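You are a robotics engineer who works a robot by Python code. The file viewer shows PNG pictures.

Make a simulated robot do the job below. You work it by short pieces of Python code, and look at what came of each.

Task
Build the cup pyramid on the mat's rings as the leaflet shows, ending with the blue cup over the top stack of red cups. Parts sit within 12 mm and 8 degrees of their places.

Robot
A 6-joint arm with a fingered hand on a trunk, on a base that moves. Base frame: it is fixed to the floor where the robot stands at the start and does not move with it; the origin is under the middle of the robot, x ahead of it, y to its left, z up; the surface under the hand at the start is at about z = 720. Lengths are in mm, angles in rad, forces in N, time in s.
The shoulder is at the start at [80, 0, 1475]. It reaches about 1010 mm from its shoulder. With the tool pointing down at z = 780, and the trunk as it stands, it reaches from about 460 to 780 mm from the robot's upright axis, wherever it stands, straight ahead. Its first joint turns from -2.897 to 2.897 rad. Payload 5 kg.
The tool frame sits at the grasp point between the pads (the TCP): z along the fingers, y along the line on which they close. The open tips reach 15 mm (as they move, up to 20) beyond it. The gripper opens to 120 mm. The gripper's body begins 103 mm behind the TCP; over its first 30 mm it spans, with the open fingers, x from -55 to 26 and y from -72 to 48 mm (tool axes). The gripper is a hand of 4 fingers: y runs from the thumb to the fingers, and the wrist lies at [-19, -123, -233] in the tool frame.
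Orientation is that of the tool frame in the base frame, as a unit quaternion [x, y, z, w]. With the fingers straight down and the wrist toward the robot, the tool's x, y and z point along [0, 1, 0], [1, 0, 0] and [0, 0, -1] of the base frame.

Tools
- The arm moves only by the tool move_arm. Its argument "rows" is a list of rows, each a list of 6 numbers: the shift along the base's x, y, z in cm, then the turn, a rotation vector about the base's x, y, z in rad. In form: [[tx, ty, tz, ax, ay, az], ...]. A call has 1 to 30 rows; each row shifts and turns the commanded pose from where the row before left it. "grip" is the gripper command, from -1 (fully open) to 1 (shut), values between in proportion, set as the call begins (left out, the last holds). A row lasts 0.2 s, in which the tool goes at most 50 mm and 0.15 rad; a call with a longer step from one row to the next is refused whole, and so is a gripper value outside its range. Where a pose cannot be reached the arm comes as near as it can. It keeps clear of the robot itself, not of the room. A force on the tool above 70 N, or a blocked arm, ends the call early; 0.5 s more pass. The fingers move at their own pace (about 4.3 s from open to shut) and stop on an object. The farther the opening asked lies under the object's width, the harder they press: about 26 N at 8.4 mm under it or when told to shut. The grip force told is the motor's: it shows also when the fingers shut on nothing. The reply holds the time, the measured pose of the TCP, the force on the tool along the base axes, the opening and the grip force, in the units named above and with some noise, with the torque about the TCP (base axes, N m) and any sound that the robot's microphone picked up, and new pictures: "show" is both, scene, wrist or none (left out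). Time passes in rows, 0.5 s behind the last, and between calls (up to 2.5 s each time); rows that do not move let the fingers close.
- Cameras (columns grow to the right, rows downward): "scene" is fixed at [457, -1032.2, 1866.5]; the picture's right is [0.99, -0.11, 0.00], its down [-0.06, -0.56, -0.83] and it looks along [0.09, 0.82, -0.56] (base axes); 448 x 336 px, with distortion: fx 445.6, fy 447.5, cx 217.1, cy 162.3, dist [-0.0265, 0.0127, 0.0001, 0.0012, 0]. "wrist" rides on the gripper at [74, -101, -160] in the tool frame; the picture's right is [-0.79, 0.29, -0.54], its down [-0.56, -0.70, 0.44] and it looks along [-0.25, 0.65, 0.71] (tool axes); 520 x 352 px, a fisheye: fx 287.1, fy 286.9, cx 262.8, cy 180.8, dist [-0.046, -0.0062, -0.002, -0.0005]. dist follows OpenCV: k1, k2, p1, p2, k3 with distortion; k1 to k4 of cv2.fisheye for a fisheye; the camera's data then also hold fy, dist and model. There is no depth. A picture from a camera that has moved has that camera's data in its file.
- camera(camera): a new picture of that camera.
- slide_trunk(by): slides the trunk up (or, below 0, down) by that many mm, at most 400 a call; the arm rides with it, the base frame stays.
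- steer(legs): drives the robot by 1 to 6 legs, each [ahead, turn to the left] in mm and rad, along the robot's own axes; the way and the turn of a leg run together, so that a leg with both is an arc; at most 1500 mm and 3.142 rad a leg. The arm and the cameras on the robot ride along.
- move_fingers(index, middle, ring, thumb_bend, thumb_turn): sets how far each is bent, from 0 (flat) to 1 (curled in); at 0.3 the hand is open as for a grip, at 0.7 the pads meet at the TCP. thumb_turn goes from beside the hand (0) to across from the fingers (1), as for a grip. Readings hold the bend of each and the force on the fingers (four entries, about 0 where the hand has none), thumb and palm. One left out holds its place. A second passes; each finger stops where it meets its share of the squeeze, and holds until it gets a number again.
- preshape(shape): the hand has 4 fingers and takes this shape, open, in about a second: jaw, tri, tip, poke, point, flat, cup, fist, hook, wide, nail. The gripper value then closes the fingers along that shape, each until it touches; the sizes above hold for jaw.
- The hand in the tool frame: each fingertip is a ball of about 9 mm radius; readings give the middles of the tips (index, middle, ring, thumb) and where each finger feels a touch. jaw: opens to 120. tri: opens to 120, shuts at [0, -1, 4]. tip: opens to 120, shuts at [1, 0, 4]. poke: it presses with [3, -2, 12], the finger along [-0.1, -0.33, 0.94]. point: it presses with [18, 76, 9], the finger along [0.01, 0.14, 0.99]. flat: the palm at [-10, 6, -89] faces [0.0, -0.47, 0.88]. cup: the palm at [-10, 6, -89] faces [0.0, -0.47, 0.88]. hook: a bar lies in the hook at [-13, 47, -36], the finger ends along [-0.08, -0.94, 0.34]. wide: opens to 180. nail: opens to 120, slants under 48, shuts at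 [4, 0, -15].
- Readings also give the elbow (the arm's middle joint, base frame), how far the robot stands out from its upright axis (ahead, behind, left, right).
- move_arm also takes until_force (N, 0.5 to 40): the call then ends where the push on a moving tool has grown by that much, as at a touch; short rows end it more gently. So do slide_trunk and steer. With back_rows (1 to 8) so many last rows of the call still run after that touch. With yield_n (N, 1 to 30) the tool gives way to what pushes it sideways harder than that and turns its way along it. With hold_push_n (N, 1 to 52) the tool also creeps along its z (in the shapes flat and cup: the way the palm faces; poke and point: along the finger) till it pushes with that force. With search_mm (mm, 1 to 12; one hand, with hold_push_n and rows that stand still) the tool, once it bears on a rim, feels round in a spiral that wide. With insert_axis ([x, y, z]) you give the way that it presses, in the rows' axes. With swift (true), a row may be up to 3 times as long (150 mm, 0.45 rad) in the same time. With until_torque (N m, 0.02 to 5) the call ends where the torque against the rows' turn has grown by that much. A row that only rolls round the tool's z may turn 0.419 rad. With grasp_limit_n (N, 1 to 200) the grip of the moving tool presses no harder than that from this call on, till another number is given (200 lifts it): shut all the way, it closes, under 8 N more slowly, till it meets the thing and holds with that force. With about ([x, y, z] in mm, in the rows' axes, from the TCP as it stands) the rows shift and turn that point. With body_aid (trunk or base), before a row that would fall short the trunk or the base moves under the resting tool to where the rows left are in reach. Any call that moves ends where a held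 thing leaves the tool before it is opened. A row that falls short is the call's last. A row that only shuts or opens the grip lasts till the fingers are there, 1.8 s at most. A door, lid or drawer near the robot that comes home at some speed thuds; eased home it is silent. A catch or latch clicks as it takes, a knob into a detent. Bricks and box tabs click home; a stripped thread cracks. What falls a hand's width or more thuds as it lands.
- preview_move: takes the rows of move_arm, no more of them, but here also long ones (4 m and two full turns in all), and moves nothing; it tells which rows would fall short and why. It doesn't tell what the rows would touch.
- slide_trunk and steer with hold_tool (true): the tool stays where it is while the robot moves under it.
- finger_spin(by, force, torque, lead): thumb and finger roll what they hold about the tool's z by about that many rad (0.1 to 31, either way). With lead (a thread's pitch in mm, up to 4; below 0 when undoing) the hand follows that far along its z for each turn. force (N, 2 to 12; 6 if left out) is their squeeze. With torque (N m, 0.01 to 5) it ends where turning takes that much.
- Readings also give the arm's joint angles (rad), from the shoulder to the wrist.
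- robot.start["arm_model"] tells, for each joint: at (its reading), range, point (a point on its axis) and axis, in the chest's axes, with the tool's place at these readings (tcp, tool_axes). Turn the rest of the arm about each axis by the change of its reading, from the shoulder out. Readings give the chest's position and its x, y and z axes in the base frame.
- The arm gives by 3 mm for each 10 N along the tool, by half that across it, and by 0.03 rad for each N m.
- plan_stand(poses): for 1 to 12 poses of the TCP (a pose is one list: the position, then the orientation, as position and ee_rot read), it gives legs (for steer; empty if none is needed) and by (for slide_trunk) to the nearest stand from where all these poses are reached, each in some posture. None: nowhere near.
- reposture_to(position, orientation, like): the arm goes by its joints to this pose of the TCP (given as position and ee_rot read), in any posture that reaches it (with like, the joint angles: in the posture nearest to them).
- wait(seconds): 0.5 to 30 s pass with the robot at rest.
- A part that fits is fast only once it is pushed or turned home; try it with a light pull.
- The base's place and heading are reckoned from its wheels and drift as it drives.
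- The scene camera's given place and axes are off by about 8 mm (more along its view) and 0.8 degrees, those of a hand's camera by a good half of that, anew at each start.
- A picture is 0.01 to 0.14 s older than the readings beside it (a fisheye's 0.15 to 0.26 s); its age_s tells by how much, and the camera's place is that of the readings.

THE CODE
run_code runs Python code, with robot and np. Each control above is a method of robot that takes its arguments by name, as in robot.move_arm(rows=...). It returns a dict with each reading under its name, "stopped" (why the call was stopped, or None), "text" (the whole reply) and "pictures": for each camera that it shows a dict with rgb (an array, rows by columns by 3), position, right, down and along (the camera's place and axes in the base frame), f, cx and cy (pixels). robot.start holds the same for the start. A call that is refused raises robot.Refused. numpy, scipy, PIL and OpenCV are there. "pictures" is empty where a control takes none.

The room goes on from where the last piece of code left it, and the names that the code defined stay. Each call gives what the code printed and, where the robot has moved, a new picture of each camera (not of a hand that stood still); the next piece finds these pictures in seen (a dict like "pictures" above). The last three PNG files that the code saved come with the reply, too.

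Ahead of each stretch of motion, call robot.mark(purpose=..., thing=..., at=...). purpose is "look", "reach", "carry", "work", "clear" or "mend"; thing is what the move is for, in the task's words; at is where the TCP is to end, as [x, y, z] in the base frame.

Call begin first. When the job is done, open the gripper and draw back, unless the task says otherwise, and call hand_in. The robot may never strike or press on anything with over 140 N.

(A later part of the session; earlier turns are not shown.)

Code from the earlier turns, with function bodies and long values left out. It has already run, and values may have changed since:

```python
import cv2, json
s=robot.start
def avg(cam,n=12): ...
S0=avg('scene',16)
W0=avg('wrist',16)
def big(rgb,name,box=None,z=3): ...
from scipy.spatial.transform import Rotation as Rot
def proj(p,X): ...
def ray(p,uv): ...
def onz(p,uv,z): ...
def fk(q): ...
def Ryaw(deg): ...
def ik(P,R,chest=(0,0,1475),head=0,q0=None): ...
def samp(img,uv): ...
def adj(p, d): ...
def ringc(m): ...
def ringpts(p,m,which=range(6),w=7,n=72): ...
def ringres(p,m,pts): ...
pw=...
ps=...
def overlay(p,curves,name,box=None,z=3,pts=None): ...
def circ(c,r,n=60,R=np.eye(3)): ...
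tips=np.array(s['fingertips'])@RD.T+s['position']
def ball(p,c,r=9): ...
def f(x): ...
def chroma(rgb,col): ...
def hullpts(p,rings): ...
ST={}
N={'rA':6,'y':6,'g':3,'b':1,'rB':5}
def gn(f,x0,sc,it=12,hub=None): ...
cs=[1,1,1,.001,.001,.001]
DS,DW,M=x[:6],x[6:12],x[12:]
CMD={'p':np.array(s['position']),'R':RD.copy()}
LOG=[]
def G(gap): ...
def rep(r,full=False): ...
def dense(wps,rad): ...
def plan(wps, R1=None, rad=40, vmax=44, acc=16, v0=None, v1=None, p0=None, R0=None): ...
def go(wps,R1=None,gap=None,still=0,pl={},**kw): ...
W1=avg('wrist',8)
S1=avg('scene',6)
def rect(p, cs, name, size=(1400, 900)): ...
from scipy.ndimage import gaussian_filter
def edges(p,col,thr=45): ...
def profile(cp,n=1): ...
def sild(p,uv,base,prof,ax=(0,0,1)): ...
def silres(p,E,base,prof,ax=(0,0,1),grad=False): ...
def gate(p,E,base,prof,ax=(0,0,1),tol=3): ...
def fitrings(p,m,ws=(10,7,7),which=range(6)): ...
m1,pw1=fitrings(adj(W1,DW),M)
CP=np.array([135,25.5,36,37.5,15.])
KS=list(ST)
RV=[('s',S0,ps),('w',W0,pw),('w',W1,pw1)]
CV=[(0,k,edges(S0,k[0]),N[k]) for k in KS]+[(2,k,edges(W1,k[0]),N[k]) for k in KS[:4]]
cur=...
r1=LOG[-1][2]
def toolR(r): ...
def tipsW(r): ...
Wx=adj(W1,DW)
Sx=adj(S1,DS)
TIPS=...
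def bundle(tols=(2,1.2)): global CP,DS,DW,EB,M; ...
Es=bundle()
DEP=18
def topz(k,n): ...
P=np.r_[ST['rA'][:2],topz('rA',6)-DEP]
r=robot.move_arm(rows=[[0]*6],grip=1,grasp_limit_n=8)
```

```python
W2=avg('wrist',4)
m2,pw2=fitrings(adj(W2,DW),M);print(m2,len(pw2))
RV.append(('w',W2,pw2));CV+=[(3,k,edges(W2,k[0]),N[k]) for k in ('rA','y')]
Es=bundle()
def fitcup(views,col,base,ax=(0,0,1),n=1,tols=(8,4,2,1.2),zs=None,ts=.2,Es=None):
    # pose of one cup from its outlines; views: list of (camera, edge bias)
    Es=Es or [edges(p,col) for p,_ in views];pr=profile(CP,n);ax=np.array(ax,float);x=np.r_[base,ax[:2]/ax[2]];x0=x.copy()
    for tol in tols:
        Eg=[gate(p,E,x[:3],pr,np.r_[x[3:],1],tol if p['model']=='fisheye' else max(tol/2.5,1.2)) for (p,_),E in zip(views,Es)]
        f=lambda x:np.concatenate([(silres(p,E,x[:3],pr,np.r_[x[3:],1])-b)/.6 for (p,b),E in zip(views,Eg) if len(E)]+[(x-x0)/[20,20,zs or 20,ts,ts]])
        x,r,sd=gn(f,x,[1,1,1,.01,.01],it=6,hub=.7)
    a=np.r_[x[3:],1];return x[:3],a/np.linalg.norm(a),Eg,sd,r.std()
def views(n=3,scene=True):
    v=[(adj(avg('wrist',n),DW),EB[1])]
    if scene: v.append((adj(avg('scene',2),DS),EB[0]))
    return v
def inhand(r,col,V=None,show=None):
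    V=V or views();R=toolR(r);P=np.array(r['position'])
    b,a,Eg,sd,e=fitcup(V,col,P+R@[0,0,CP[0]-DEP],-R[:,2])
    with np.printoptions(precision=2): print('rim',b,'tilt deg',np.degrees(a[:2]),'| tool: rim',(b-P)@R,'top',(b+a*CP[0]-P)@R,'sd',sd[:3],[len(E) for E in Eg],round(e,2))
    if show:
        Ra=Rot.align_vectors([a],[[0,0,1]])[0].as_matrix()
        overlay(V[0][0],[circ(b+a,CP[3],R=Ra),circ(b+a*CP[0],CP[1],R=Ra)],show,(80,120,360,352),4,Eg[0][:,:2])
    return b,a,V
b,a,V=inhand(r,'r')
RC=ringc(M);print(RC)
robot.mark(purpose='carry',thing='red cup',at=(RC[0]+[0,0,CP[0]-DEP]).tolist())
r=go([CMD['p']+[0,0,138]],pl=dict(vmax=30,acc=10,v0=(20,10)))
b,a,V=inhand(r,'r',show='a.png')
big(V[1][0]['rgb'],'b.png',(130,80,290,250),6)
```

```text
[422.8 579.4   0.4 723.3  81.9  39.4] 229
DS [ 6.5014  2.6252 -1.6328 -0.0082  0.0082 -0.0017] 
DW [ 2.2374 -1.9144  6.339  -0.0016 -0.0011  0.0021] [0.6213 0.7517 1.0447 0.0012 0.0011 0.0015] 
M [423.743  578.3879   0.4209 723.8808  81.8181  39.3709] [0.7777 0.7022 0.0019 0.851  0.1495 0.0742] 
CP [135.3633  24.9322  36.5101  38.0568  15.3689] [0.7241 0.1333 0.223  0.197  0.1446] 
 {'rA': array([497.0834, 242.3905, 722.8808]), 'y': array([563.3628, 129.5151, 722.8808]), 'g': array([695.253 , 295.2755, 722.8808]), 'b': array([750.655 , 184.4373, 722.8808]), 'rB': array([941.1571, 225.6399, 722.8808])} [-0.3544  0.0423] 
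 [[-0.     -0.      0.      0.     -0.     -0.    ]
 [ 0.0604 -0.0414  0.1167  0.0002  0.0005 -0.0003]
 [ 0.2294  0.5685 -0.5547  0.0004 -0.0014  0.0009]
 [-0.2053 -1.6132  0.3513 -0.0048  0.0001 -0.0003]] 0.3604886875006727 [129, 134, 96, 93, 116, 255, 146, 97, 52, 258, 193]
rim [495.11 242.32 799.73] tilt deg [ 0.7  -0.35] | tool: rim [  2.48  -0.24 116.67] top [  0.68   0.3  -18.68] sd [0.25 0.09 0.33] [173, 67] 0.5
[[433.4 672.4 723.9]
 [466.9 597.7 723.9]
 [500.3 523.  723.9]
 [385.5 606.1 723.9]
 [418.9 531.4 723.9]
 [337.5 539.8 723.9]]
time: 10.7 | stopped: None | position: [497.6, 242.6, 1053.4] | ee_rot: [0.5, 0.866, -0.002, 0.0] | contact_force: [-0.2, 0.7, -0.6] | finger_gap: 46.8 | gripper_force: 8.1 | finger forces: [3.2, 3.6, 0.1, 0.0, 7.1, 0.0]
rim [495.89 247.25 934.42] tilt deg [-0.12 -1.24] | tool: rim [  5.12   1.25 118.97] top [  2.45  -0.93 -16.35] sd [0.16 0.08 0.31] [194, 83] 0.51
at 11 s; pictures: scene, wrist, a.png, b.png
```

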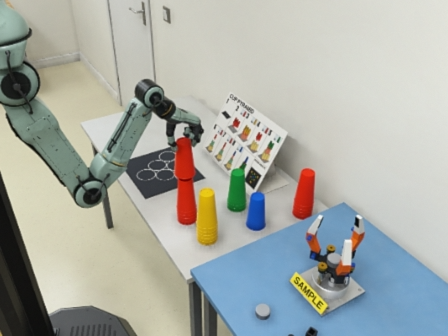

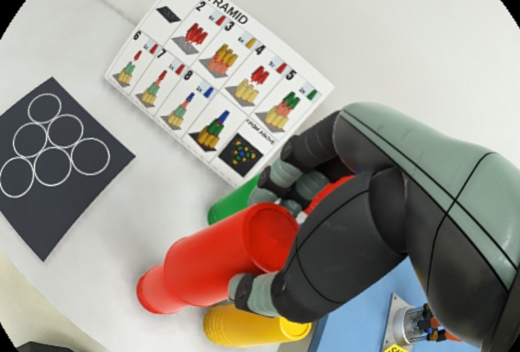

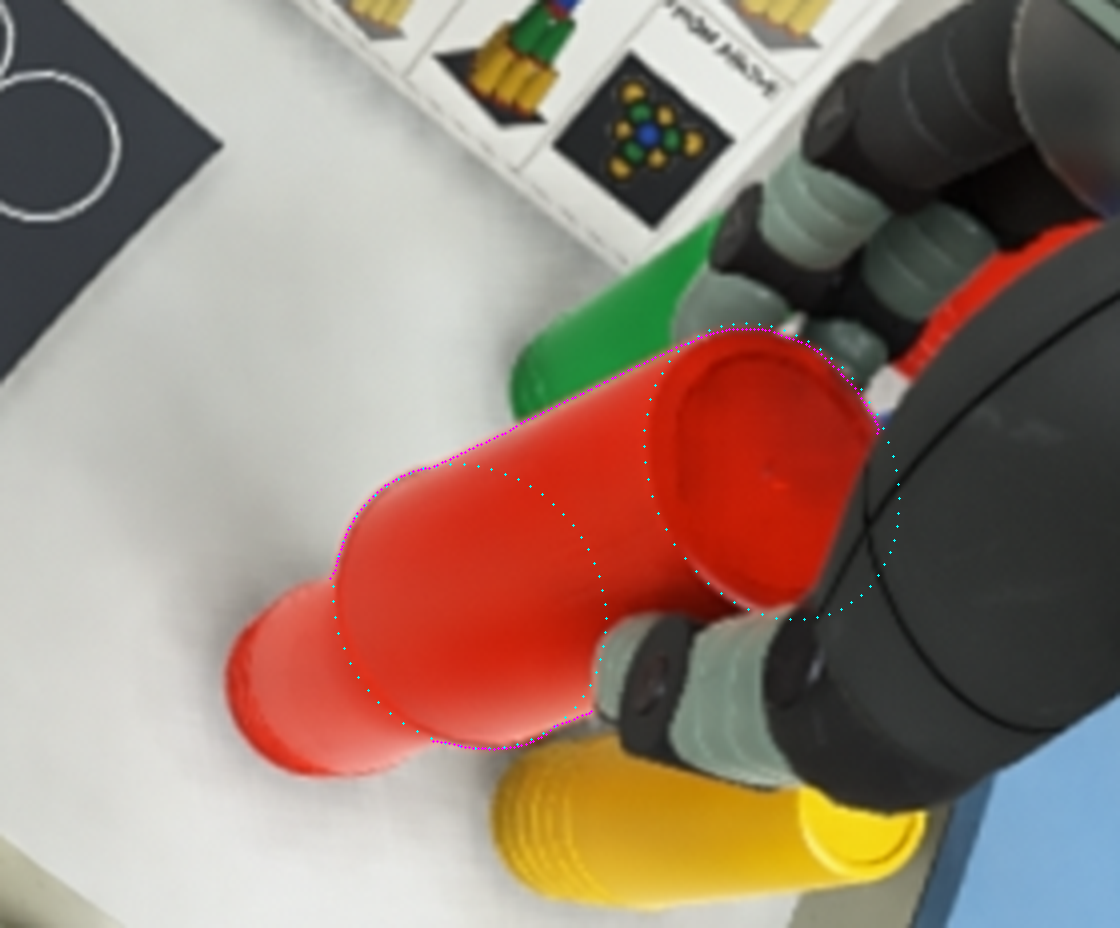

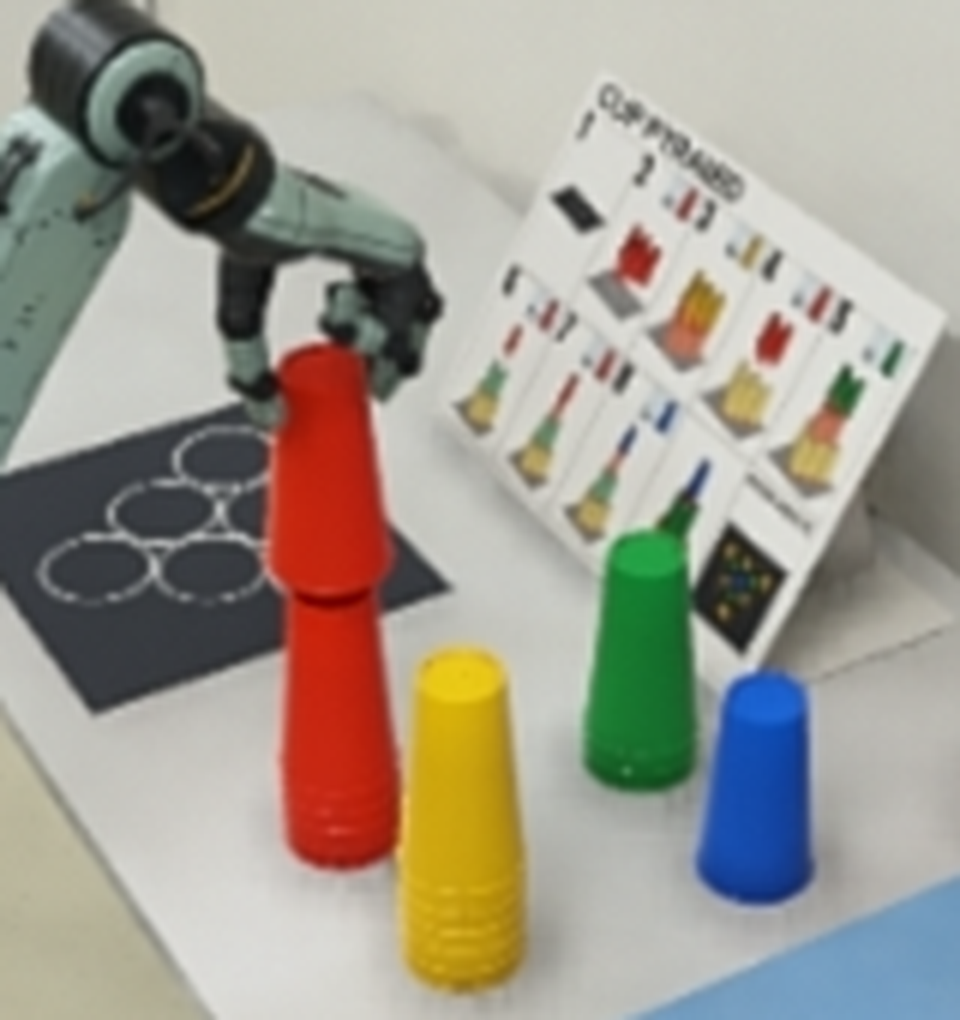

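```python
r3=r;W3=avg('wrist',5);S3=avg('scene',4)
def profile(cp,n=1):
    h,R1,R0,RL,pit,rc=cp;z0=(n-1)*pit;t=np.linspace(0,1,50);a=np.linspace(0,np.pi/2,8)[1:]
    zc=t*(h-rc);rcn=R0+(R1-R0)*zc/h
    return np.r_[np.arange(n)*pit+1,z0+zc,z0+h-rc+rc*np.sin(a)],np.r_[np.full(n,RL),rcn,rcn[-1]-rc+rc*np.cos(a)]
CP=np.r_[CP[:5],2.5]
CV=[c for c in CV if not(c[0]==3 and c[1]=='rA')]
m3,pw3=fitrings(adj(W3,DW),M);RV.append(('w',W3,pw3));CV+=[(4,'y',edges(W3,'y'),6)]
HV=[[4,edges(W3,'r'),edges(S3,'r'),np.r_[b,a[:2]]]]
def bundle(tols=(2,1.2)):
    global DS,DW,M,CP,EB,DV
    nv=len(RV);nh=len(HV)
    def un(x): return x[:6],x[6:12],x[12:18],x[18:24],x[24:34].reshape(5,2),x[34:36],x[36:36+6*nv].reshape(nv,6),x[36+6*nv:].reshape(nh,5)
    def cams(x):
        ds,dw,mm,cp,st,eb,dv,hp=un(x);return [adj(p,ds if t=='s' else dw+dv[i]) for i,(t,p,_) in enumerate(RV)]
    def items(x):
        ds,dw,mm,cp,st,eb,dv,hp=un(x)
        L=[(v,E,np.r_[st[KS.index(k)],mm[3]-1],profile(cp,n),(0,0,1)) for v,k,E,n in CV]
        for (v,Ew,Es_,_),q in zip(HV,hp): L+=[(v,Ew,q[:3],profile(cp),np.r_[q[3:],1]),(0,Es_,q[:3],profile(cp),np.r_[q[3:],1])]
        return L
    x=np.r_[DS,DW,M,CP,np.ravel([ST[k][:2] for k in KS]),EB,np.zeros(6*nv),np.ravel([h[3] for h in HV])]
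    for tol in tols:
        C=cams(x);Es=[gate(C[v],E,b,pr,a,tol) for v,E,b,pr,a in items(x)]
        def f(x):
            ds,dw,mm,cp,st,eb,dv,hp=un(x);C=cams(x)
            o=[ringres(C[i],mm,pts)/.35 for i,(t,p,pts) in enumerate(RV) if len(pts)]
            o+=[(silres(C[v],E,b,pr,a)-eb[int(RV[v][0]=='w')])/.7 for (v,_,b,pr,a),E in zip(items(x),Es) if len(E)]
            o+=[(proj(C[v],X)-uv).ravel()/sg for v,X,uv,sg in TIPS]
            return np.r_[np.concatenate(o),ds/[6,6,10,.01,.01,.01],dw/[3,3,5,.005,.005,.005],(mm[3]-721)/4,eb/.2,(dv/[.4,.4,.4,.001,.001,.001]).ravel()]
        x,r,sd=gn(f,x,cs+cs+[1,1,.01,1,1,1]+[1]*16+[.1,.1]+cs*nv+[1,1,1,.01,.01]*nh,it=5,hub=.7)
    DS,DW,M,CP,st,EB,DV,hp=un(x)
    for h,q in zip(HV,hp): h[3]=q
    for k,v in zip(KS,st): ST[k]=np.r_[v,M[3]-1]
    with np.printoptions(precision=4):
        print('DS',DS,'\nDW',DW,sd[6:12],'\nM',M,sd[12:18],'\nCP',CP,sd[18:24],'\n',ST,EB,'\n',DV,'\n',hp,r.std(),[len(E) for E in Es])
    return Es
Es=bundle((2,2,1.2))
b,a,V=inhand(r3,'r',show='a.png')
b,a,V=inhand(r3,'r',V[:1])
```

```text
DS [ 5.4928  2.7281 -0.8155 -0.0081  0.0087 -0.0028] 
DW [ 2.0784 -1.3891  6.7696 -0.0013  0.0002  0.0015] [0.5164 0.5296 0.9929 0.001  0.001  0.0013] 
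M [423.8982 577.8171   0.422  724.06    81.8043  39.3806] [0.7152 0.5916 0.0016 0.7593 0.1178 0.0589] 
CP [136.4725  25.2679  36.9034  38.4614  15.2725   3.5895] [0.8808 0.1584 0.2596 0.2478 0.1325 1.0764] 
 {'rA': array([497.3054, 242.396 , 723.06  ]), 'y': array([563.2785, 129.3417, 723.06  ]), 'g': array([695.1252, 295.1611, 723.06  ]), 'b': array([750.6157, 184.6281, 723.06  ]), 'rB': array([941.1202, 226.2265, 723.06  ])} [-0.4527 -0.3432] 
 [[ 0.     -0.     -0.     -0.      0.      0.    ]
 [ 0.0525 -0.1107 -0.0555  0.0006  0.0003 -0.0006]
 [ 0.1484  0.0576 -1.0428  0.0006 -0.0016  0.0006]
 [-0.1168 -0.2513  0.0778 -0.0007  0.0001  0.0007]
 [-0.0471  1.1965  0.8109 -0.0005  0.0004 -0.0006]] 
 [[496.2836 245.6121 933.4182  -0.0103  -0.0223]] 0.30332404221755094 [129, 134, 96, 93, 116, 255, 146, 96, 51, 190, 158, 194, 82]
rim [496.21 246.74 934.04] tilt deg [-0.41 -1.31] | tool: rim [  4.52   1.28 119.35] top [  2.04  -1.6  -17.07] sd [0.16 0.08 0.3 ] [194, 82] 0.45
rim [496.06 246.72 935.3 ] tilt deg [-0.94 -1.33] | tool: rim [  4.58   1.13 118.09] top [  2.69  -2.87 -18.31] sd [0.18 0.08 0.55] [194] 0.4
at 11 s; pictures: a.png
```

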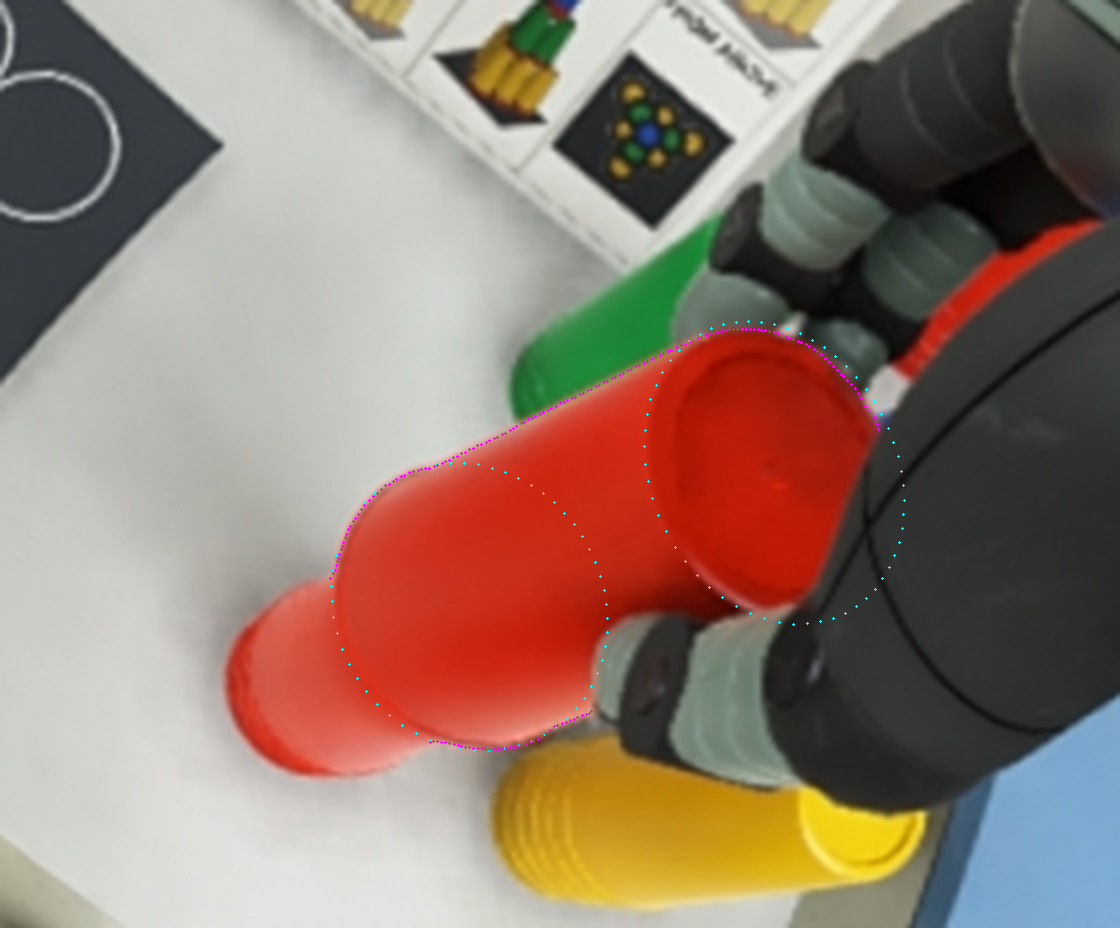

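```python
Wx=adj(W3,DW);R=toolR(r3);P=np.array(r3['position'])
def ontoolx(W,r,uv,x):
    R=toolR(r);o=(W['position']-r['position'])@R;d=ray(W,uv)[0]@R;return o+d*(x-o[0])/d[0]
for nm,uv,x in [('iDIP',(708,262),21),('iPIP',(828,132),23),('tIP',(652,683),10)]:
    print(nm,ontoolx(Wx,r3,np.array(uv)/4+[80,120]-.5,x))
for nm,uv,x in [('iDIP',(418,85),19.5),('tIP',(222,960),10)]:
    print(nm,'open',ontoolx(adj(W1,DW),r1,np.array(uv)/6+[200,150]-.5,x))
print(r3['fingertips'],r3['touch'])
Sx=adj(S3,DS)
J=np.array([[12,50,-6],[-12,50,-6],[0,-47,-16],[-12,56,-36]])@R.T+P
overlay(Sx,[ball(Sx,t) for t in tipsW(r3)]+[ball(Sx,t,10) for t in J],'a.png',(150,105,220,165),14)
overlay(Wx,[ball(Wx,t) for t in tipsW(r3)]+[ball(Wx,t,10) for t in J],'b.png',(200,120,350,330),5)
```

```text
iDIP [21.  41.5  1.9]
iPIP [ 23.   47.4 -36.3]
tIP [ 10.  -43.5 -15.2]
iDIP open [19.5 58.  -8.3]
tIP open [ 10.  -56.8 -21.1]
[[12.3, 31.8, 5.4], [-11.3, 31.9, 4.9], [-32.9, -4.8, -78.6], [-0.3, -35.6, 4.0]] [[10.5, 25.0, 5.5], [-9.1, 25.4, 5.1], None, [0.5, -26.4, 4.4]]
at 11 s; pictures: a.png, b.png
```

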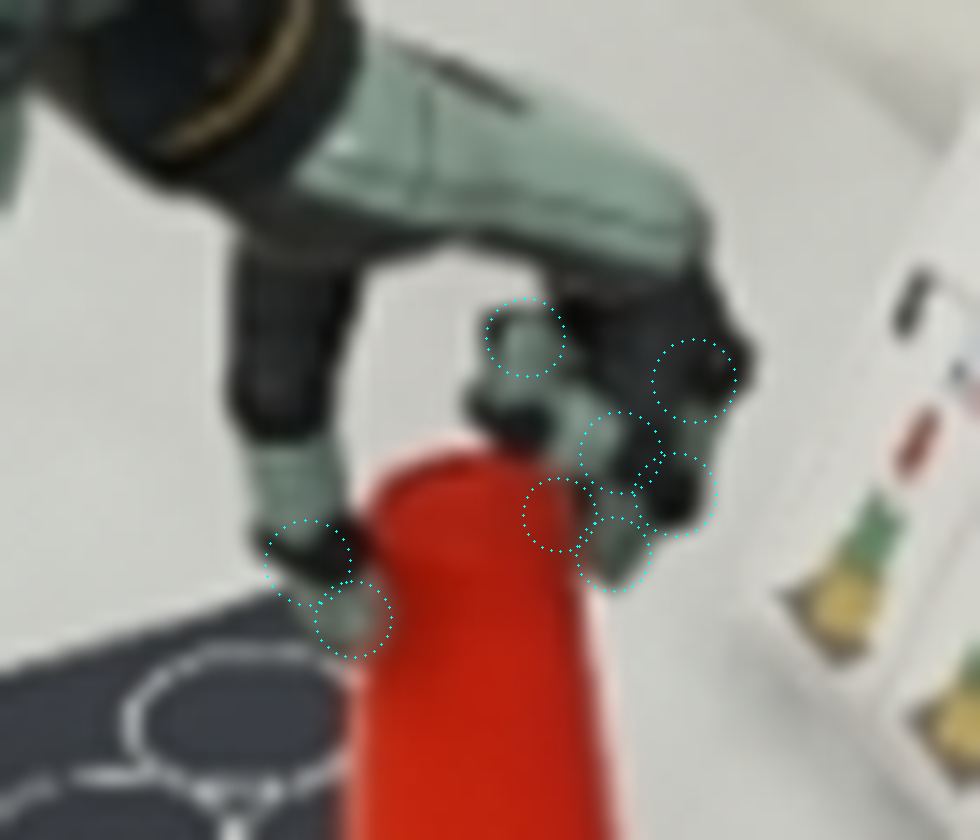

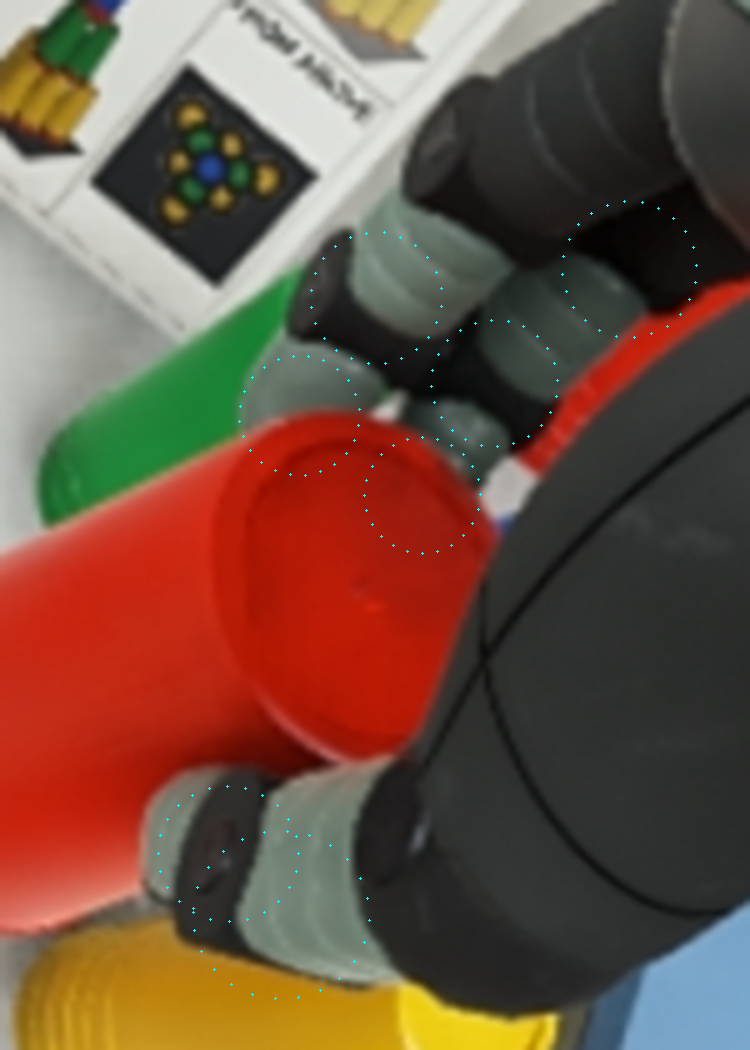

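```python
RC=ringc(M)
def handballs(op):
    L=[]
    for sx in (1,-1):
        pts=np.array([[12*sx,32+op,5],[13*sx,48+op,-6],[13*sx,57+op,-38]])
        for a,b in zip(pts[:-1],pts[1:]): L+=[np.r_[a+(b-a)*t,9.3] for t in np.linspace(0,1,6)]
    pts=np.array([[0,-36-op,4],[0,-45-op,-17],[0,-48-op,-55]])
    for a,b in zip(pts[:-1],pts[1:]): L+=[np.r_[a+(b-a)*t,11.5] for t in np.linspace(0,1,6)]
    return np.array(L)
def clear(P,R,tops_,op=6):
    B=handballs(op);X=B[:,:3]@R.T+P;o=99
    for t in tops_:
        h=np.linalg.norm(X[:,:2]-t[:2],axis=1);dz=X[:,2]-t[2]
        o=min(o,(np.hypot(np.clip(h-25.3-.085*np.clip(-dz,0,None),0,None),np.clip(dz,0,None))-B[:,3]).min())
    return round(o,1)
ORD=[5,4,3,2,1,0];YAW={5:45,4:40,3:24,2:35,1:24,0:25}
for j,i in enumerate(ORD):
    P=RC[i]+[0,0,119];q,e,_=ik(P,Ryaw(YAW[i]),(1.2,.4,1425.7))
    with np.printoptions(precision=2): print(i,clear(P,Ryaw(YAW[i]),[RC[k]+[0,0,136] for k in ORD[:j]]),clear(RC[i]+[0,0,151.5-11],Ryaw(YAW[i]),[RC[k]+[0,0,151.5 if k in ORD[:j] else 136] for k in ORD if k!=i]),q,round(e,1))
OFF=np.array([4.2,1,119.5])
R=Ryaw(45);T=RC[5]-R@OFF
robot.mark(purpose='carry',thing='red cup',at=T.tolist())
p0=CMD['p']
r=go([p0+(T-p0)*[.35,.35,0],T+[0,0,110],T+[0,0,22]],R,pl=dict(rad=[(35,100),(100,60)]))
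b,a,V=inhand(r,'r',show='a.png')
mm,pp=fitrings(V[0][0],M);print(mm,len(pp),ringc(mm)[5])
```

```text
5 99 0.2 [-1.17  0.24  0.    1.55 -0.25 -1.19  0.41] 0.0
4 21.9 -0.0 [-1.04  0.32  0.    1.43 -0.22 -1.15  0.37] 0.0
3 8.8 3.0 [-1.21  0.51  0.    1.14 -0.48 -1.2   0.87] 0.0
2 17.8 18.2 [-0.92  0.43  0.    1.27 -0.21 -1.08  0.35] 0.0
1 8.5 9.4 [-1.08  0.59  0.    1.   -0.43 -1.09  0.77] 0.0
0 8.0 8.9 [-1.18  0.82  0.    0.56 -0.53 -0.95  0.96] 0.0
time: 13.8 | stopped: None | position: [339.8, 533.3, 865.5] | ee_rot: [0.383, 0.924, 0.0, 0.0] | contact_force: [0.8, 0.2, 0.2] | finger_gap: 46.8 | gripper_force: 8.2 | finger forces: [3.3, 3.6, 0.0, 0.0, 7.1, 0.0]
rim [339.74 536.36 747.17] tilt deg [-0.46 -1.69] | tool: rim [  2.2    2.12 118.33] top [  0.14  -1.5  -18.08] sd [0.12 0.08 0.39] [239, 76] 0.58
[422.  576.2   0.4 724.1  81.8  39.4] 98 [336.1 537.  724.1]
at 14 s; pictures: scene, wrist, a.png
```

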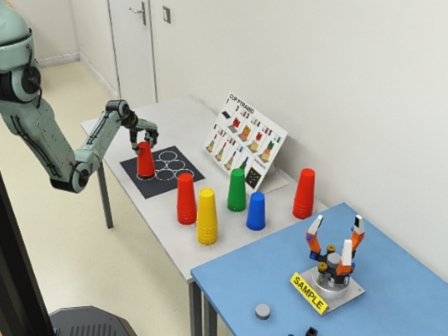

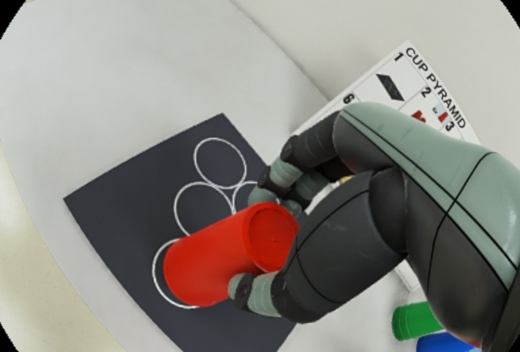

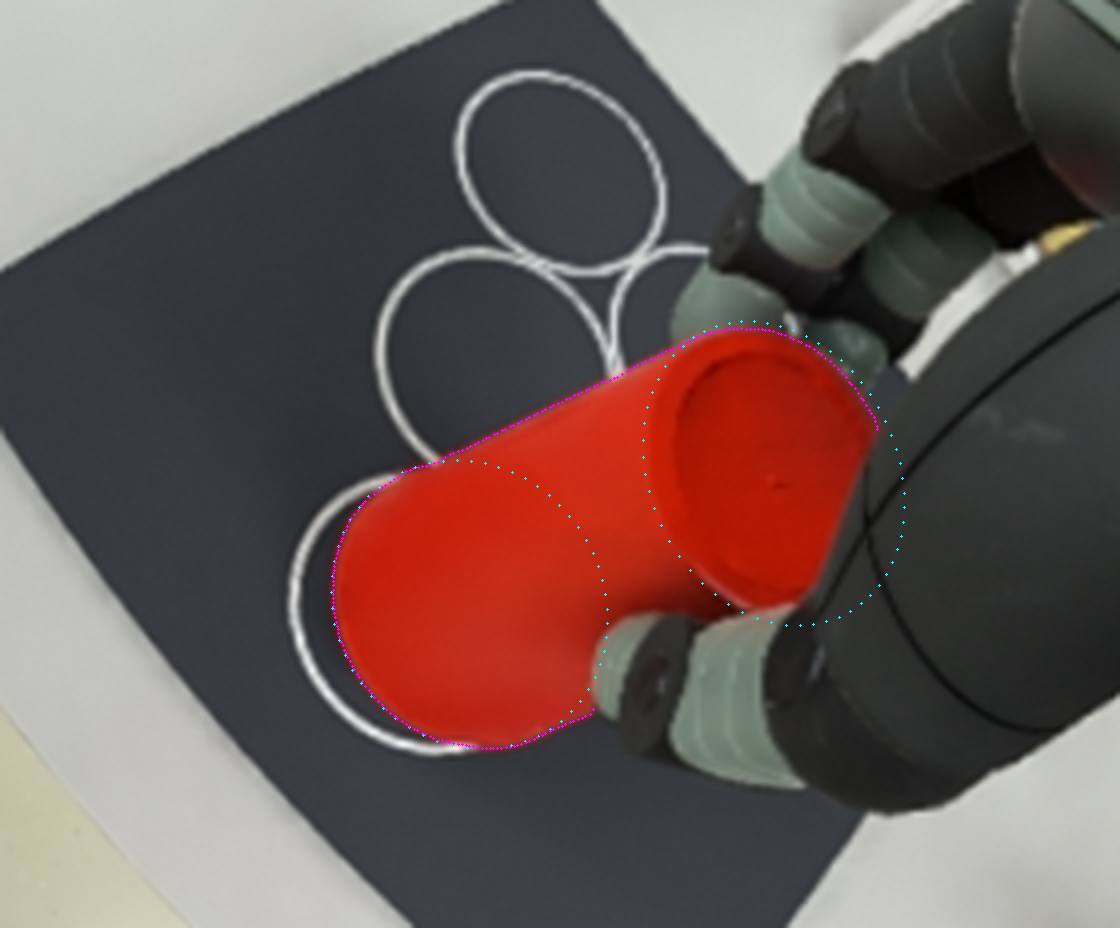

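```python
r4=r;W4=avg('wrist',5);S4=avg('scene',4)
r2={'position':[496.8,240.7,916.4],'ee_rot':[0.499,0.867,-0.002,0.0]}
PAIRS=[(s,W0),(r1,W1),(r2,W2),(r3,W3),(r4,W4)];TT=[];RR=[]
for r_,W in PAIRS:
    R=toolR(r_);TT.append((W['position']-r_['position'])@R);RR.append(R.T@np.c_[W['right'],W['down'],W['along']])
CT=np.mean(TT,0);CR=Rot.from_matrix(RR).mean().as_matrix()
def recam(W,r_):
    q=dict(W);R=toolR(r_);q['position']=r_['position']+R@CT;q['right'],q['down'],q['along']=(R@CR).T;return q
for (r_,W),t,Rr in zip(PAIRS,TT,RR):
    with np.printoptions(precision=2):
        print(t,1000*Rot.from_matrix(Rr@CR.T).as_rotvec(),fitrings(adj(W,DW),M)[0][:3]*[1,1,57.3],fitrings(adj(recam(W,r_),DW),M)[0][:3]*[1,1,57.3])
print(CMD['p'],r4['position'])
```

```text
[  73.4 -101.9 -158.9] [-0.48 -1.23  2.24] [423.39 577.91  24.12] [424.15 579.74  24.22]
[  73.85 -101.42 -159.27] [-0.75 -1.04 -0.88] [425.05 576.69  24.17] [424.55 577.75  24.11]
[  74.49 -101.66 -162.3 ] [ 1.7   1.64 -1.44] [423.69 577.59  24.27] [424.61 575.27  24.24]
[  75.53 -102.14 -159.8 ] [-0.74  2.13 -1.86] [423.88 579.99  24.17] [425.71 577.73  24.07]
[  74.2  -101.01 -160.  ] [ 0.27 -1.5   1.94] [422.05 576.24  24.57] [421.17 576.64  24.67]
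[340.  535.5 865.6] [339.8, 533.3, 865.5]
at 14 s; pictures: none, as the robot has not moved
```

```python
def setdown(dxy,h,over=4,slow=4,f=2.0,step=1.5):
    # quick part with the sideways correction, then short rows till the touch
    hf=max(h-slow,0);n=max(int(np.ceil(np.hypot(hf,np.linalg.norm(dxy))/4.8)),1)
    w=np.linspace(1,0.2,n);w/=w.sum()
    rows=[[dxy[0]*k/10,dxy[1]*k/10,-hf/n/10,0,0,0] for k in w]
    m_=int(np.ceil((slow+over)/step));rows+=[[0,0,-(slow+over)/m_/10,0,0,0]]*m_
    r=robot.move_arm(rows=rows,until_force=f)
    CMD['p']=CMD['p']+np.array(rows)[:,:3].sum(0)*10
    if r['stopped']: CMD['p']=np.array(r['position'])
    LOG.append((CMD['p'].copy(),CMD['R'],r));rep(r);return r
r=setdown([-3.3,.7],23.1,over=5);rep(r,True)
b,a,V=inhand(r,'r',show='a.png')
mm,pp=fitrings(V[0][0],M);print(mm,len(pp),ringc(mm)[5])
```

```text
time: 16.1 | stopped: stopped in row 9: the force on the tool changed by as much as was asked; the commanded pose now lies on the row's line, as far along as the tool got | position: [336.3, 534.7, 844.1] | ee_rot: [0.383, 0.924, 0.001, -0.001] | contact_force: [-0.4, -0.6, 0.6] | finger_gap: 46.8 | gripper_force: 8.0 | finger forces: [3.3, 3.7, 0.1, 0.0, 7.0, 0.1]
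time: 16.1
position: [336.3, 534.7, 844.1]
ee_rot: [0.383, 0.924, 0.001, -0.001]
contact_force: [-0.4, -0.6, 0.6]
moment: [0.03, 0.0, -0.02]
finger_gap: 46.8
gripper_force: 8.0
shape: tri
bend: [0.55, 0.55, 1.0, 0.54, 1.0]
finger forces: [3.3, 3.7, 0.1, 0.0, 7.0, 0.1]
fingertips: [[12.3, 31.8, 5.4], [-11.3, 31.9, 4.9], [-32.9, -4.8, -78.6], [-0.3, -35.6, 4.0]]
touch: [[8.8, 25.5, 4.9], [-8.4, 25.0, 4.5], -, [0.6, -26.1, 4.1]]
joint angles: [-1.173, 0.232, 0.0, 1.566, -0.248, -1.197, 0.408]
elbow: [130.0, 120.9, 1041.2]
joints allow a turn about the tool's z of: [1.92, -2.269]
trunk travel left (down, up): [-705.0, 135.0]
robot x, y, heading: [0.3, -3.3, 0.003]
stands out: [405.0, 296.0, 597.0, 338.0]
chest position: [1.2, 0.5, 1425.6]
chest axes: [[1.0, 0.0, 0.0], [0.0, 1.0, -0.0002], [0.0, 0.0002, 1.0]]
stopped in row 9: the force on the tool changed by as much as was asked; the commanded pose now lies on the row's line, as far along as the tool got
rim [337.51 538.84 725.64] tilt deg [-0.91 -1.79] | tool: rim [  1.77   3.65 118.47] top [  0.65  -0.75 -17.93] sd [0.11 0.07 0.36] [238, 76] 0.54
[425.2 578.4   0.4 724.1  81.8  39.4] 91 [339.1 539.6 724.1]
at 16 s; pictures: scene, wrist, a.png
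```

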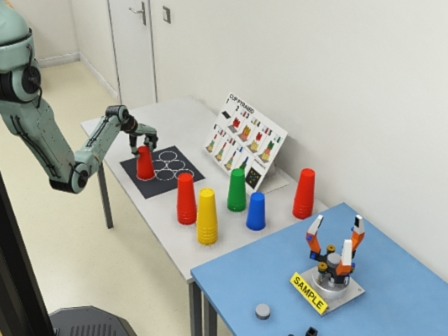

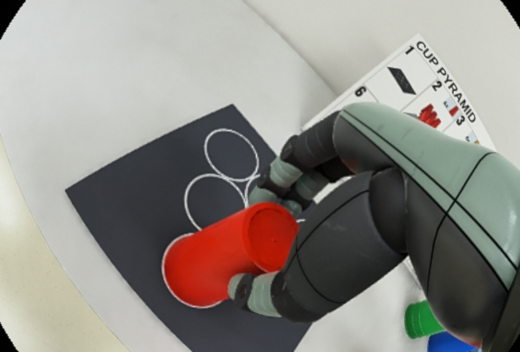

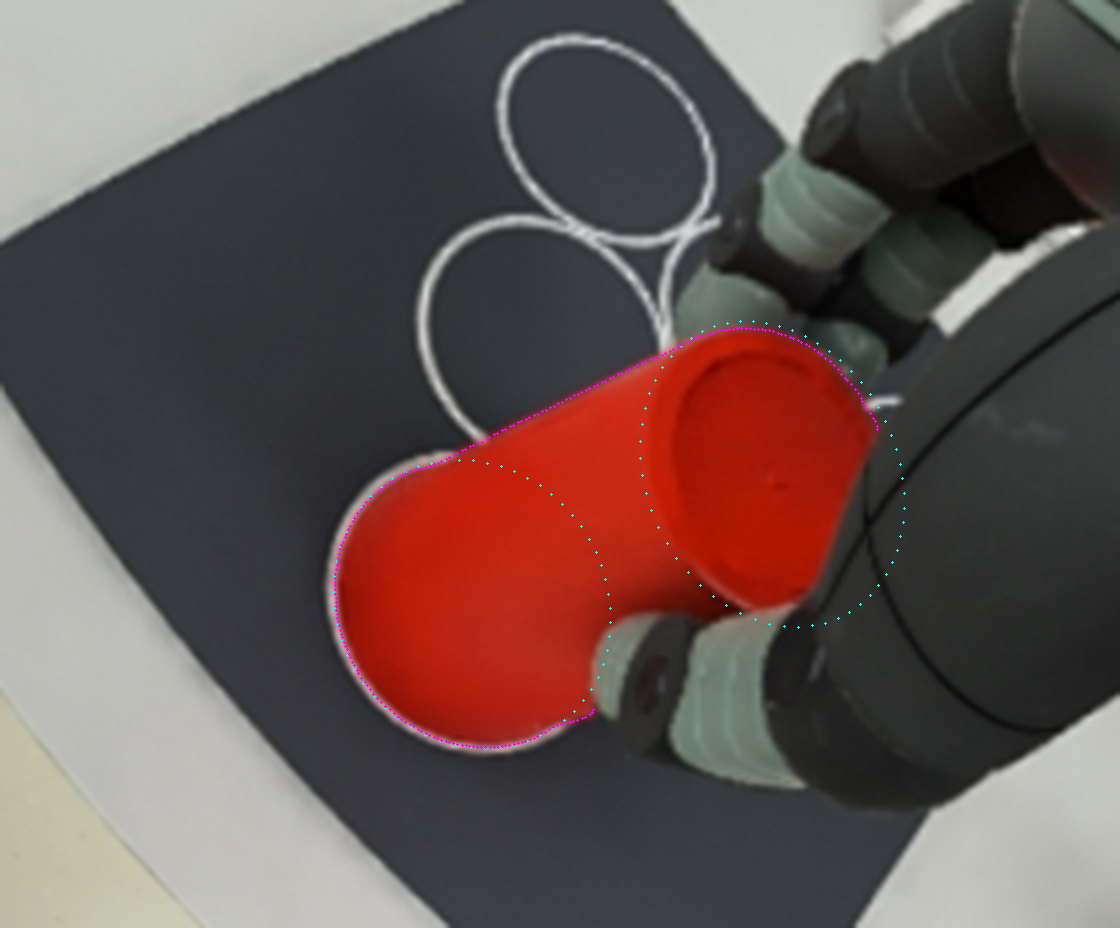

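```python
NAME={'r':'red cup','y':'yellow cup','g':'green cup','b':'blue cup'}
def release(col,gap=58):
    robot.mark(purpose='clear',thing=NAME[col],at=(CMD['p']+[0,0,45]).tolist())
    r=robot.move_arm(rows=[[0]*6],grip=G(gap));rep(r);return r
def reach(k,yaw,dep,zc=None,gap=68,dxy=(0,0)):
    global DEP;DEP=dep
    P=np.r_[ST[k][:2]+dxy,topz(k,N[k])-dep];p0=CMD['p']
    robot.mark(purpose='reach',thing=NAME[k[0]],at=P.tolist())
    za=max(p0[2]+75,zc or 0);zb=max(P[2]+75,zc or 0)
    return go([np.r_[p0[:2],za],np.r_[P[:2],zb],P],Ryaw(yaw),gap=gap,pl=dict(rad=[(42,80),(80,42)],v1=(25,14)))
def grip():
    r=robot.move_arm(rows=[[0]*6],grip=1,grasp_limit_n=8);rep(r);print(r.get('touch'),r.get('mean force'));return r
release('r');N['rA']=5
r=reach('rA',30,12)
V=views();b,a,Eg,sd,e=fitcup(V,'r',ST['rA'],n=5,zs=.5,ts=.002);print(b,ST['rA'],CMD['p'],(b-V[0][0]['position'])@toolR(r))
b,a,Eg,sd,e=fitcup(V,'r',RC[5],zs=.5,ts=.002);print(b,RC[5],[len(E) for E in Eg])
```

```text
time: 17.6 | stopped: None | position: [336.4, 534.6, 843.9] | ee_rot: [0.383, 0.924, 0.001, -0.001] | contact_force: [1.0, 0.7, 0.2] | finger_gap: 57.1 | gripper_force: 0.0 | finger forces: [0.0, 0.0, 0.1, 0.0, 0.0, 0.1]
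time: 21.2 | stopped: None | position: [499.0, 243.4, 906.6] | ee_rot: [0.5, 0.866, -0.001, 0.0] | contact_force: [1.1, 0.6, -0.4] | finger_gap: 66.5 | gripper_force: 0.0 | finger forces: [0.0, 0.0, 0.0, 0.0, 0.1, 0.0]
[497.3 241.8 716.3] [497.3 242.4 723.1] [497.3 242.4 908.6] [-72.8  93.9 349. ]
[336.8 532.8 724.6] [337.7 539.1 724.1] [95, 49]
at 21 s; pictures: scene, wrist
```

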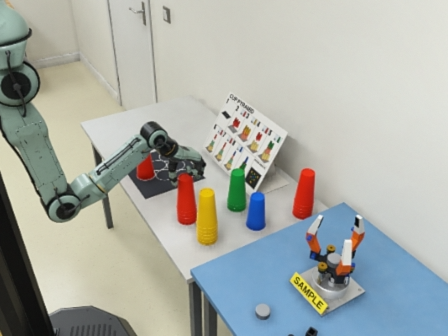

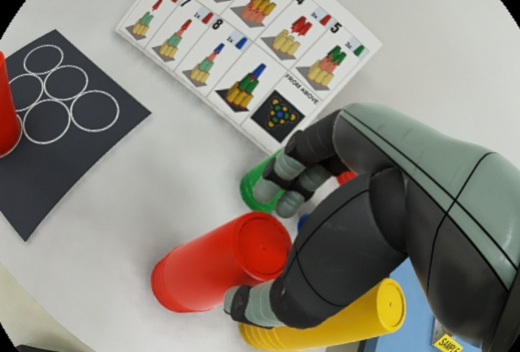

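```python
rep(r,True)
def campose(p,m):
    mm,pts=fitrings(p,m)
    def f(x):
        q=dict(p);q['position']=p['position']+x;return ringres(q,m,pts)
    x,rr,sd=gn(f,np.zeros(3),[1,1,1],hub=.3);return x
for i in range(4):
    p=robot.camera(camera='wrist')['pictures']['wrist'];print(p['position'],p['age_s'],campose(adj(p,DW),M))
print(seen['wrist']['position'],campose(adj(seen['wrist'],DW),M),W2['position'],campose(adj(W2,DW),M))
with np.printoptions(precision=4): print(p['along'],W2['along'])
cur=[circ(c,M[5]) for c in RC]
for k,b in ST.items(): cur+= [circ(b+[0,0,1],CP[3]),circ(b+[0,0,1+CP[4]*(N[k]-1)],CP[3]),circ(b+[0,0,CP[0]+CP[4]*(N[k]-1)],CP[1])]
overlay(adj(p,DW),cur,'a.png',None,3)
Sx=adj(avg('scene',3),DS)
overlay(Sx,cur+[ball(Sx,t) for t in tipsW(r)],'b.png',(125,120,265,250),8)
```

```text
time: 21.2
position: [499.0, 243.4, 906.6]
ee_rot: [0.5, 0.866, -0.001, 0.0]
contact_force: [1.1, 0.6, -0.4]
moment: [-0.01, 0.03, 0.02]
finger_gap: 66.5
gripper_force: 0.0
shape: tri
bend: [0.47, 0.48, 0.95, 0.48, 1.0]
finger forces: [0.0, 0.0, 0.0, 0.0, 0.1, 0.0]
fingertips: [[11.3, 43.5, 5.0], [-11.2, 43.0, 5.8], [-33.3, -8.3, -65.3], [0.3, -43.8, 3.9]]
joint angles: [-0.476, 0.01, 0.0, 2.039, 0.028, -1.407, -0.044]
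elbow: [116.7, 22.9, 1018.7]
joints allow a turn about the tool's z of: [1.396, -1.571]
trunk travel left (down, up): [-705.0, 135.0]
robot x, y, heading: [0.3, -3.3, 0.003]
stands out: [581.0, 296.0, 338.0, 338.0]
chest position: [1.4, 0.3, 1425.7]
chest axes: [[1.0, 0.0, -0.0002], [0.0, 1.0, 0.0], [0.0002, 0.0, 1.0]]
[ 373.5  257.8 1068.5] 0.208 [-0.3  0.3  6.6]
[ 373.5  257.8 1068.5] 0.208 [-0.3  0.3  6.6]
[ 373.5  257.8 1068.5] 0.208 [-0.3  0.3  6.6]
[ 373.5  257.8 1068.5] 0.208 [-0.3  0.3  6.6]
[ 373.5  257.8 1068.5] [-0.3  0.3  6.6] [ 371.8  254.6 1078.9] [ 0.3  0.4 -0.2]
[ 0.6898  0.1051 -0.7164] [ 0.6876  0.1095 -0.7177]
at 21 s; pictures: a.png, b.png
```

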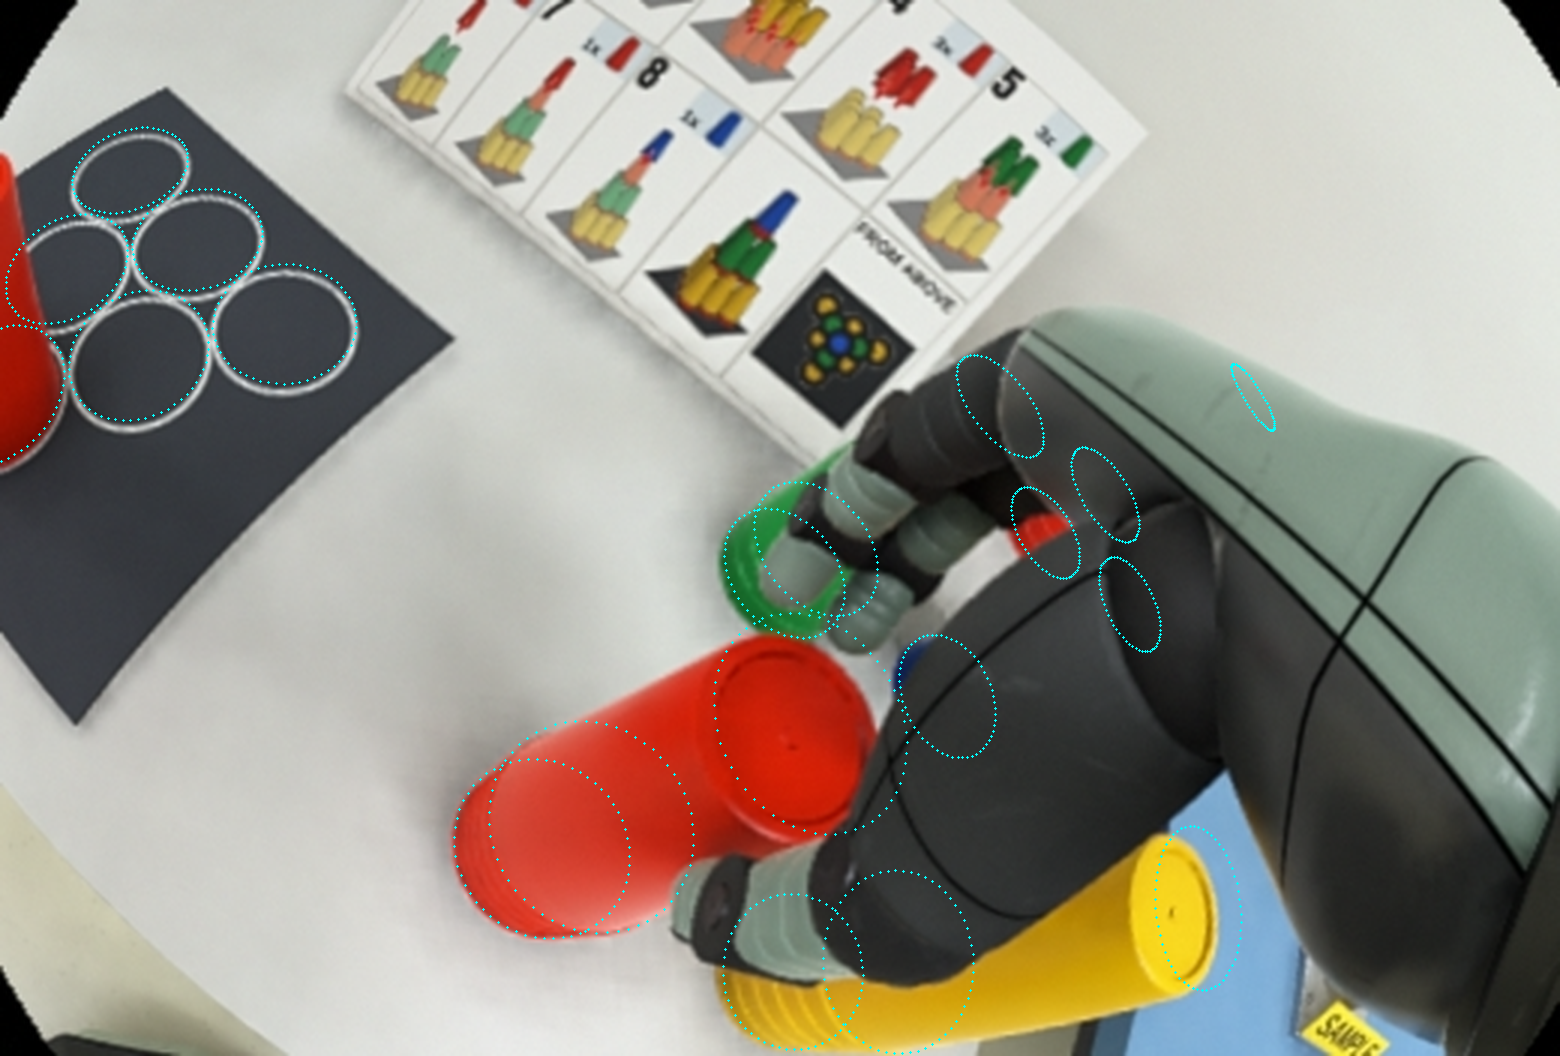

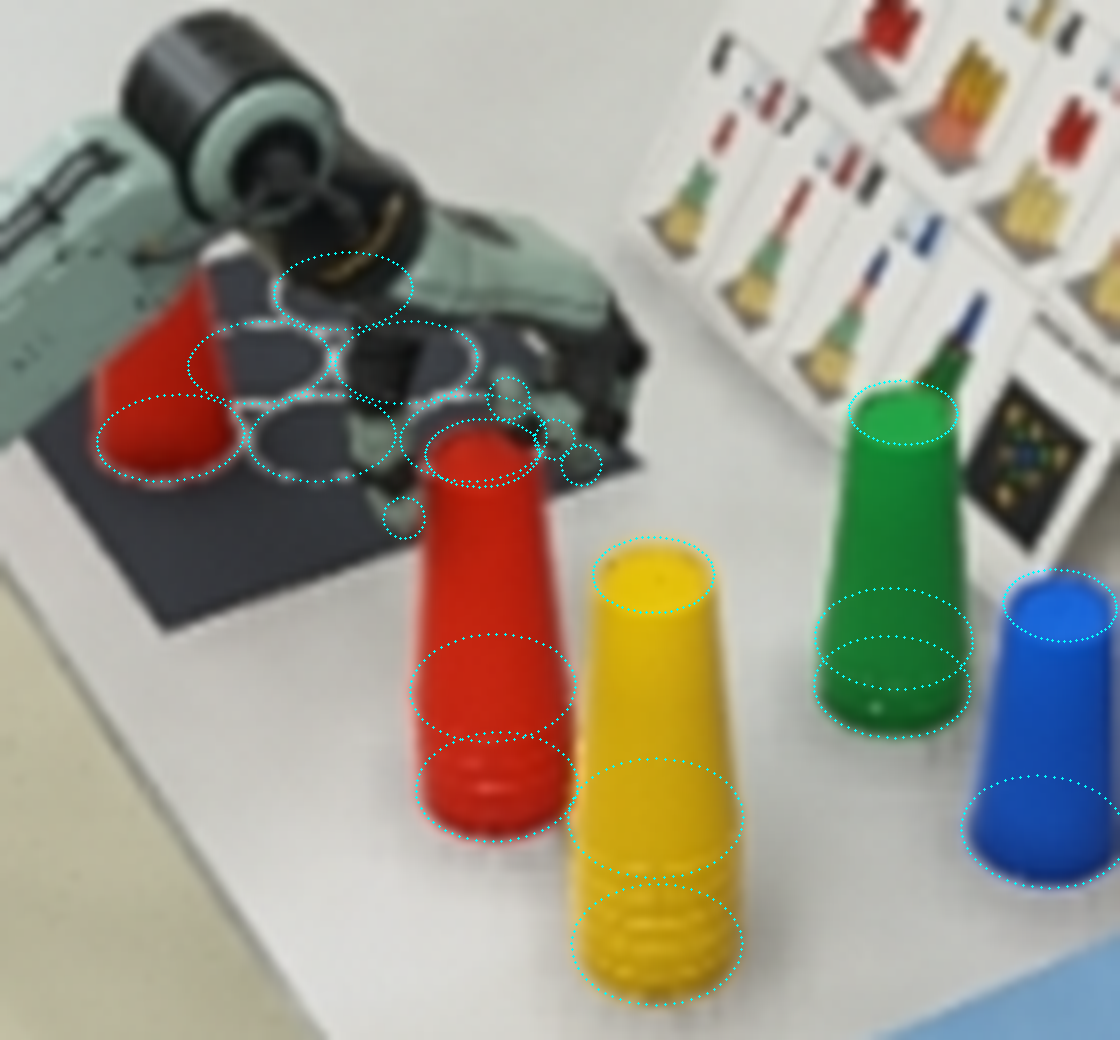

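```python
def sync(r): CMD['p']=np.array(r['position'])
r=grip();sync(r);DEP=topz('rA',5)-r['position'][2];print(DEP)
W5=avg('wrist',3);r5=r
def carry(k,target,yaw,clearz,off=(2.5,1.5),hover=22):
    # target: where the rim's middle is to sit; clearz: height the rim must keep on the way
    R=Ryaw(yaw);L=CP[0]-DEP;T=np.array(target)-R@np.r_[off,L];p0=CMD['p']
    robot.mark(purpose='carry',thing=NAME[k[0]],at=T.tolist())
    zs=(topz(k,N[k]-1)+4 if N[k]>1 else ST[k][2]+40)+L
    za=max(zs+35,clearz+L+20);zb=clearz+L+40
    N[k]-=1
    return go([np.r_[p0[:2],za],np.r_[T[:2],zb],T+[0,0,hover]],R,still=2,pl=dict(rad=[(za-zs,90),(90,40)],v0=(15,12),v1=(40,22)))
_dense=dense
rows,_,_=plan([CMD['p']+[0,0,160],np.r_[RC[4][:2],1020],RC[4]+[0,0,145]],Ryaw(40),rad=[(35,90),(90,40)],v0=(15,12),v1=(40,22));print(len(rows));print(rows[:,:3]*10)
```

```text
time: 23.1 | stopped: None | position: [498.6, 244.2, 908.0] | ee_rot: [0.5, 0.866, 0.0, 0.001] | contact_force: [0.8, 0.0, -0.1] | finger_gap: 44.2 | gripper_force: 7.9 | finger forces: [3.0, 4.8, 0.0, 0.0, 8.0, 0.0]
[[8.6, 22.8, 4.8], [-10.2, 24.0, 6.2], None, [-0.3, -28.7, 4.3]] [0.01, 0.04, 0.18]
12.622275213735975
20
[[  0.    0.    9.3]
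 [  0.    0.   14.6]
 [  0.    0.   29. ]
 [  0.    0.   40.8]
 [  0.    0.   29.6]
 [ -1.6   5.9  16.6]
 [ -5.3  19.2   8.5]
 [ -8.7  31.2   0.9]
 [-11.3  40.8  -5.6]
 [-11.4  41.3  -6.9]
 [-11.4  41.3  -6.9]
 [-11.3  40.8  -7.5]
 [ -9.3  33.6 -10.9]
 [ -6.   21.5 -14.2]
 [ -2.8  10.2 -17.7]
 [ -0.2   0.9 -25. ]
 [  0.    0.  -36.3]
 [  0.    0.  -25.3]
 [  0.    0.  -21.4]
 [  0.    0.  -10.7]]
at 23 s; pictures: scene, wrist
```

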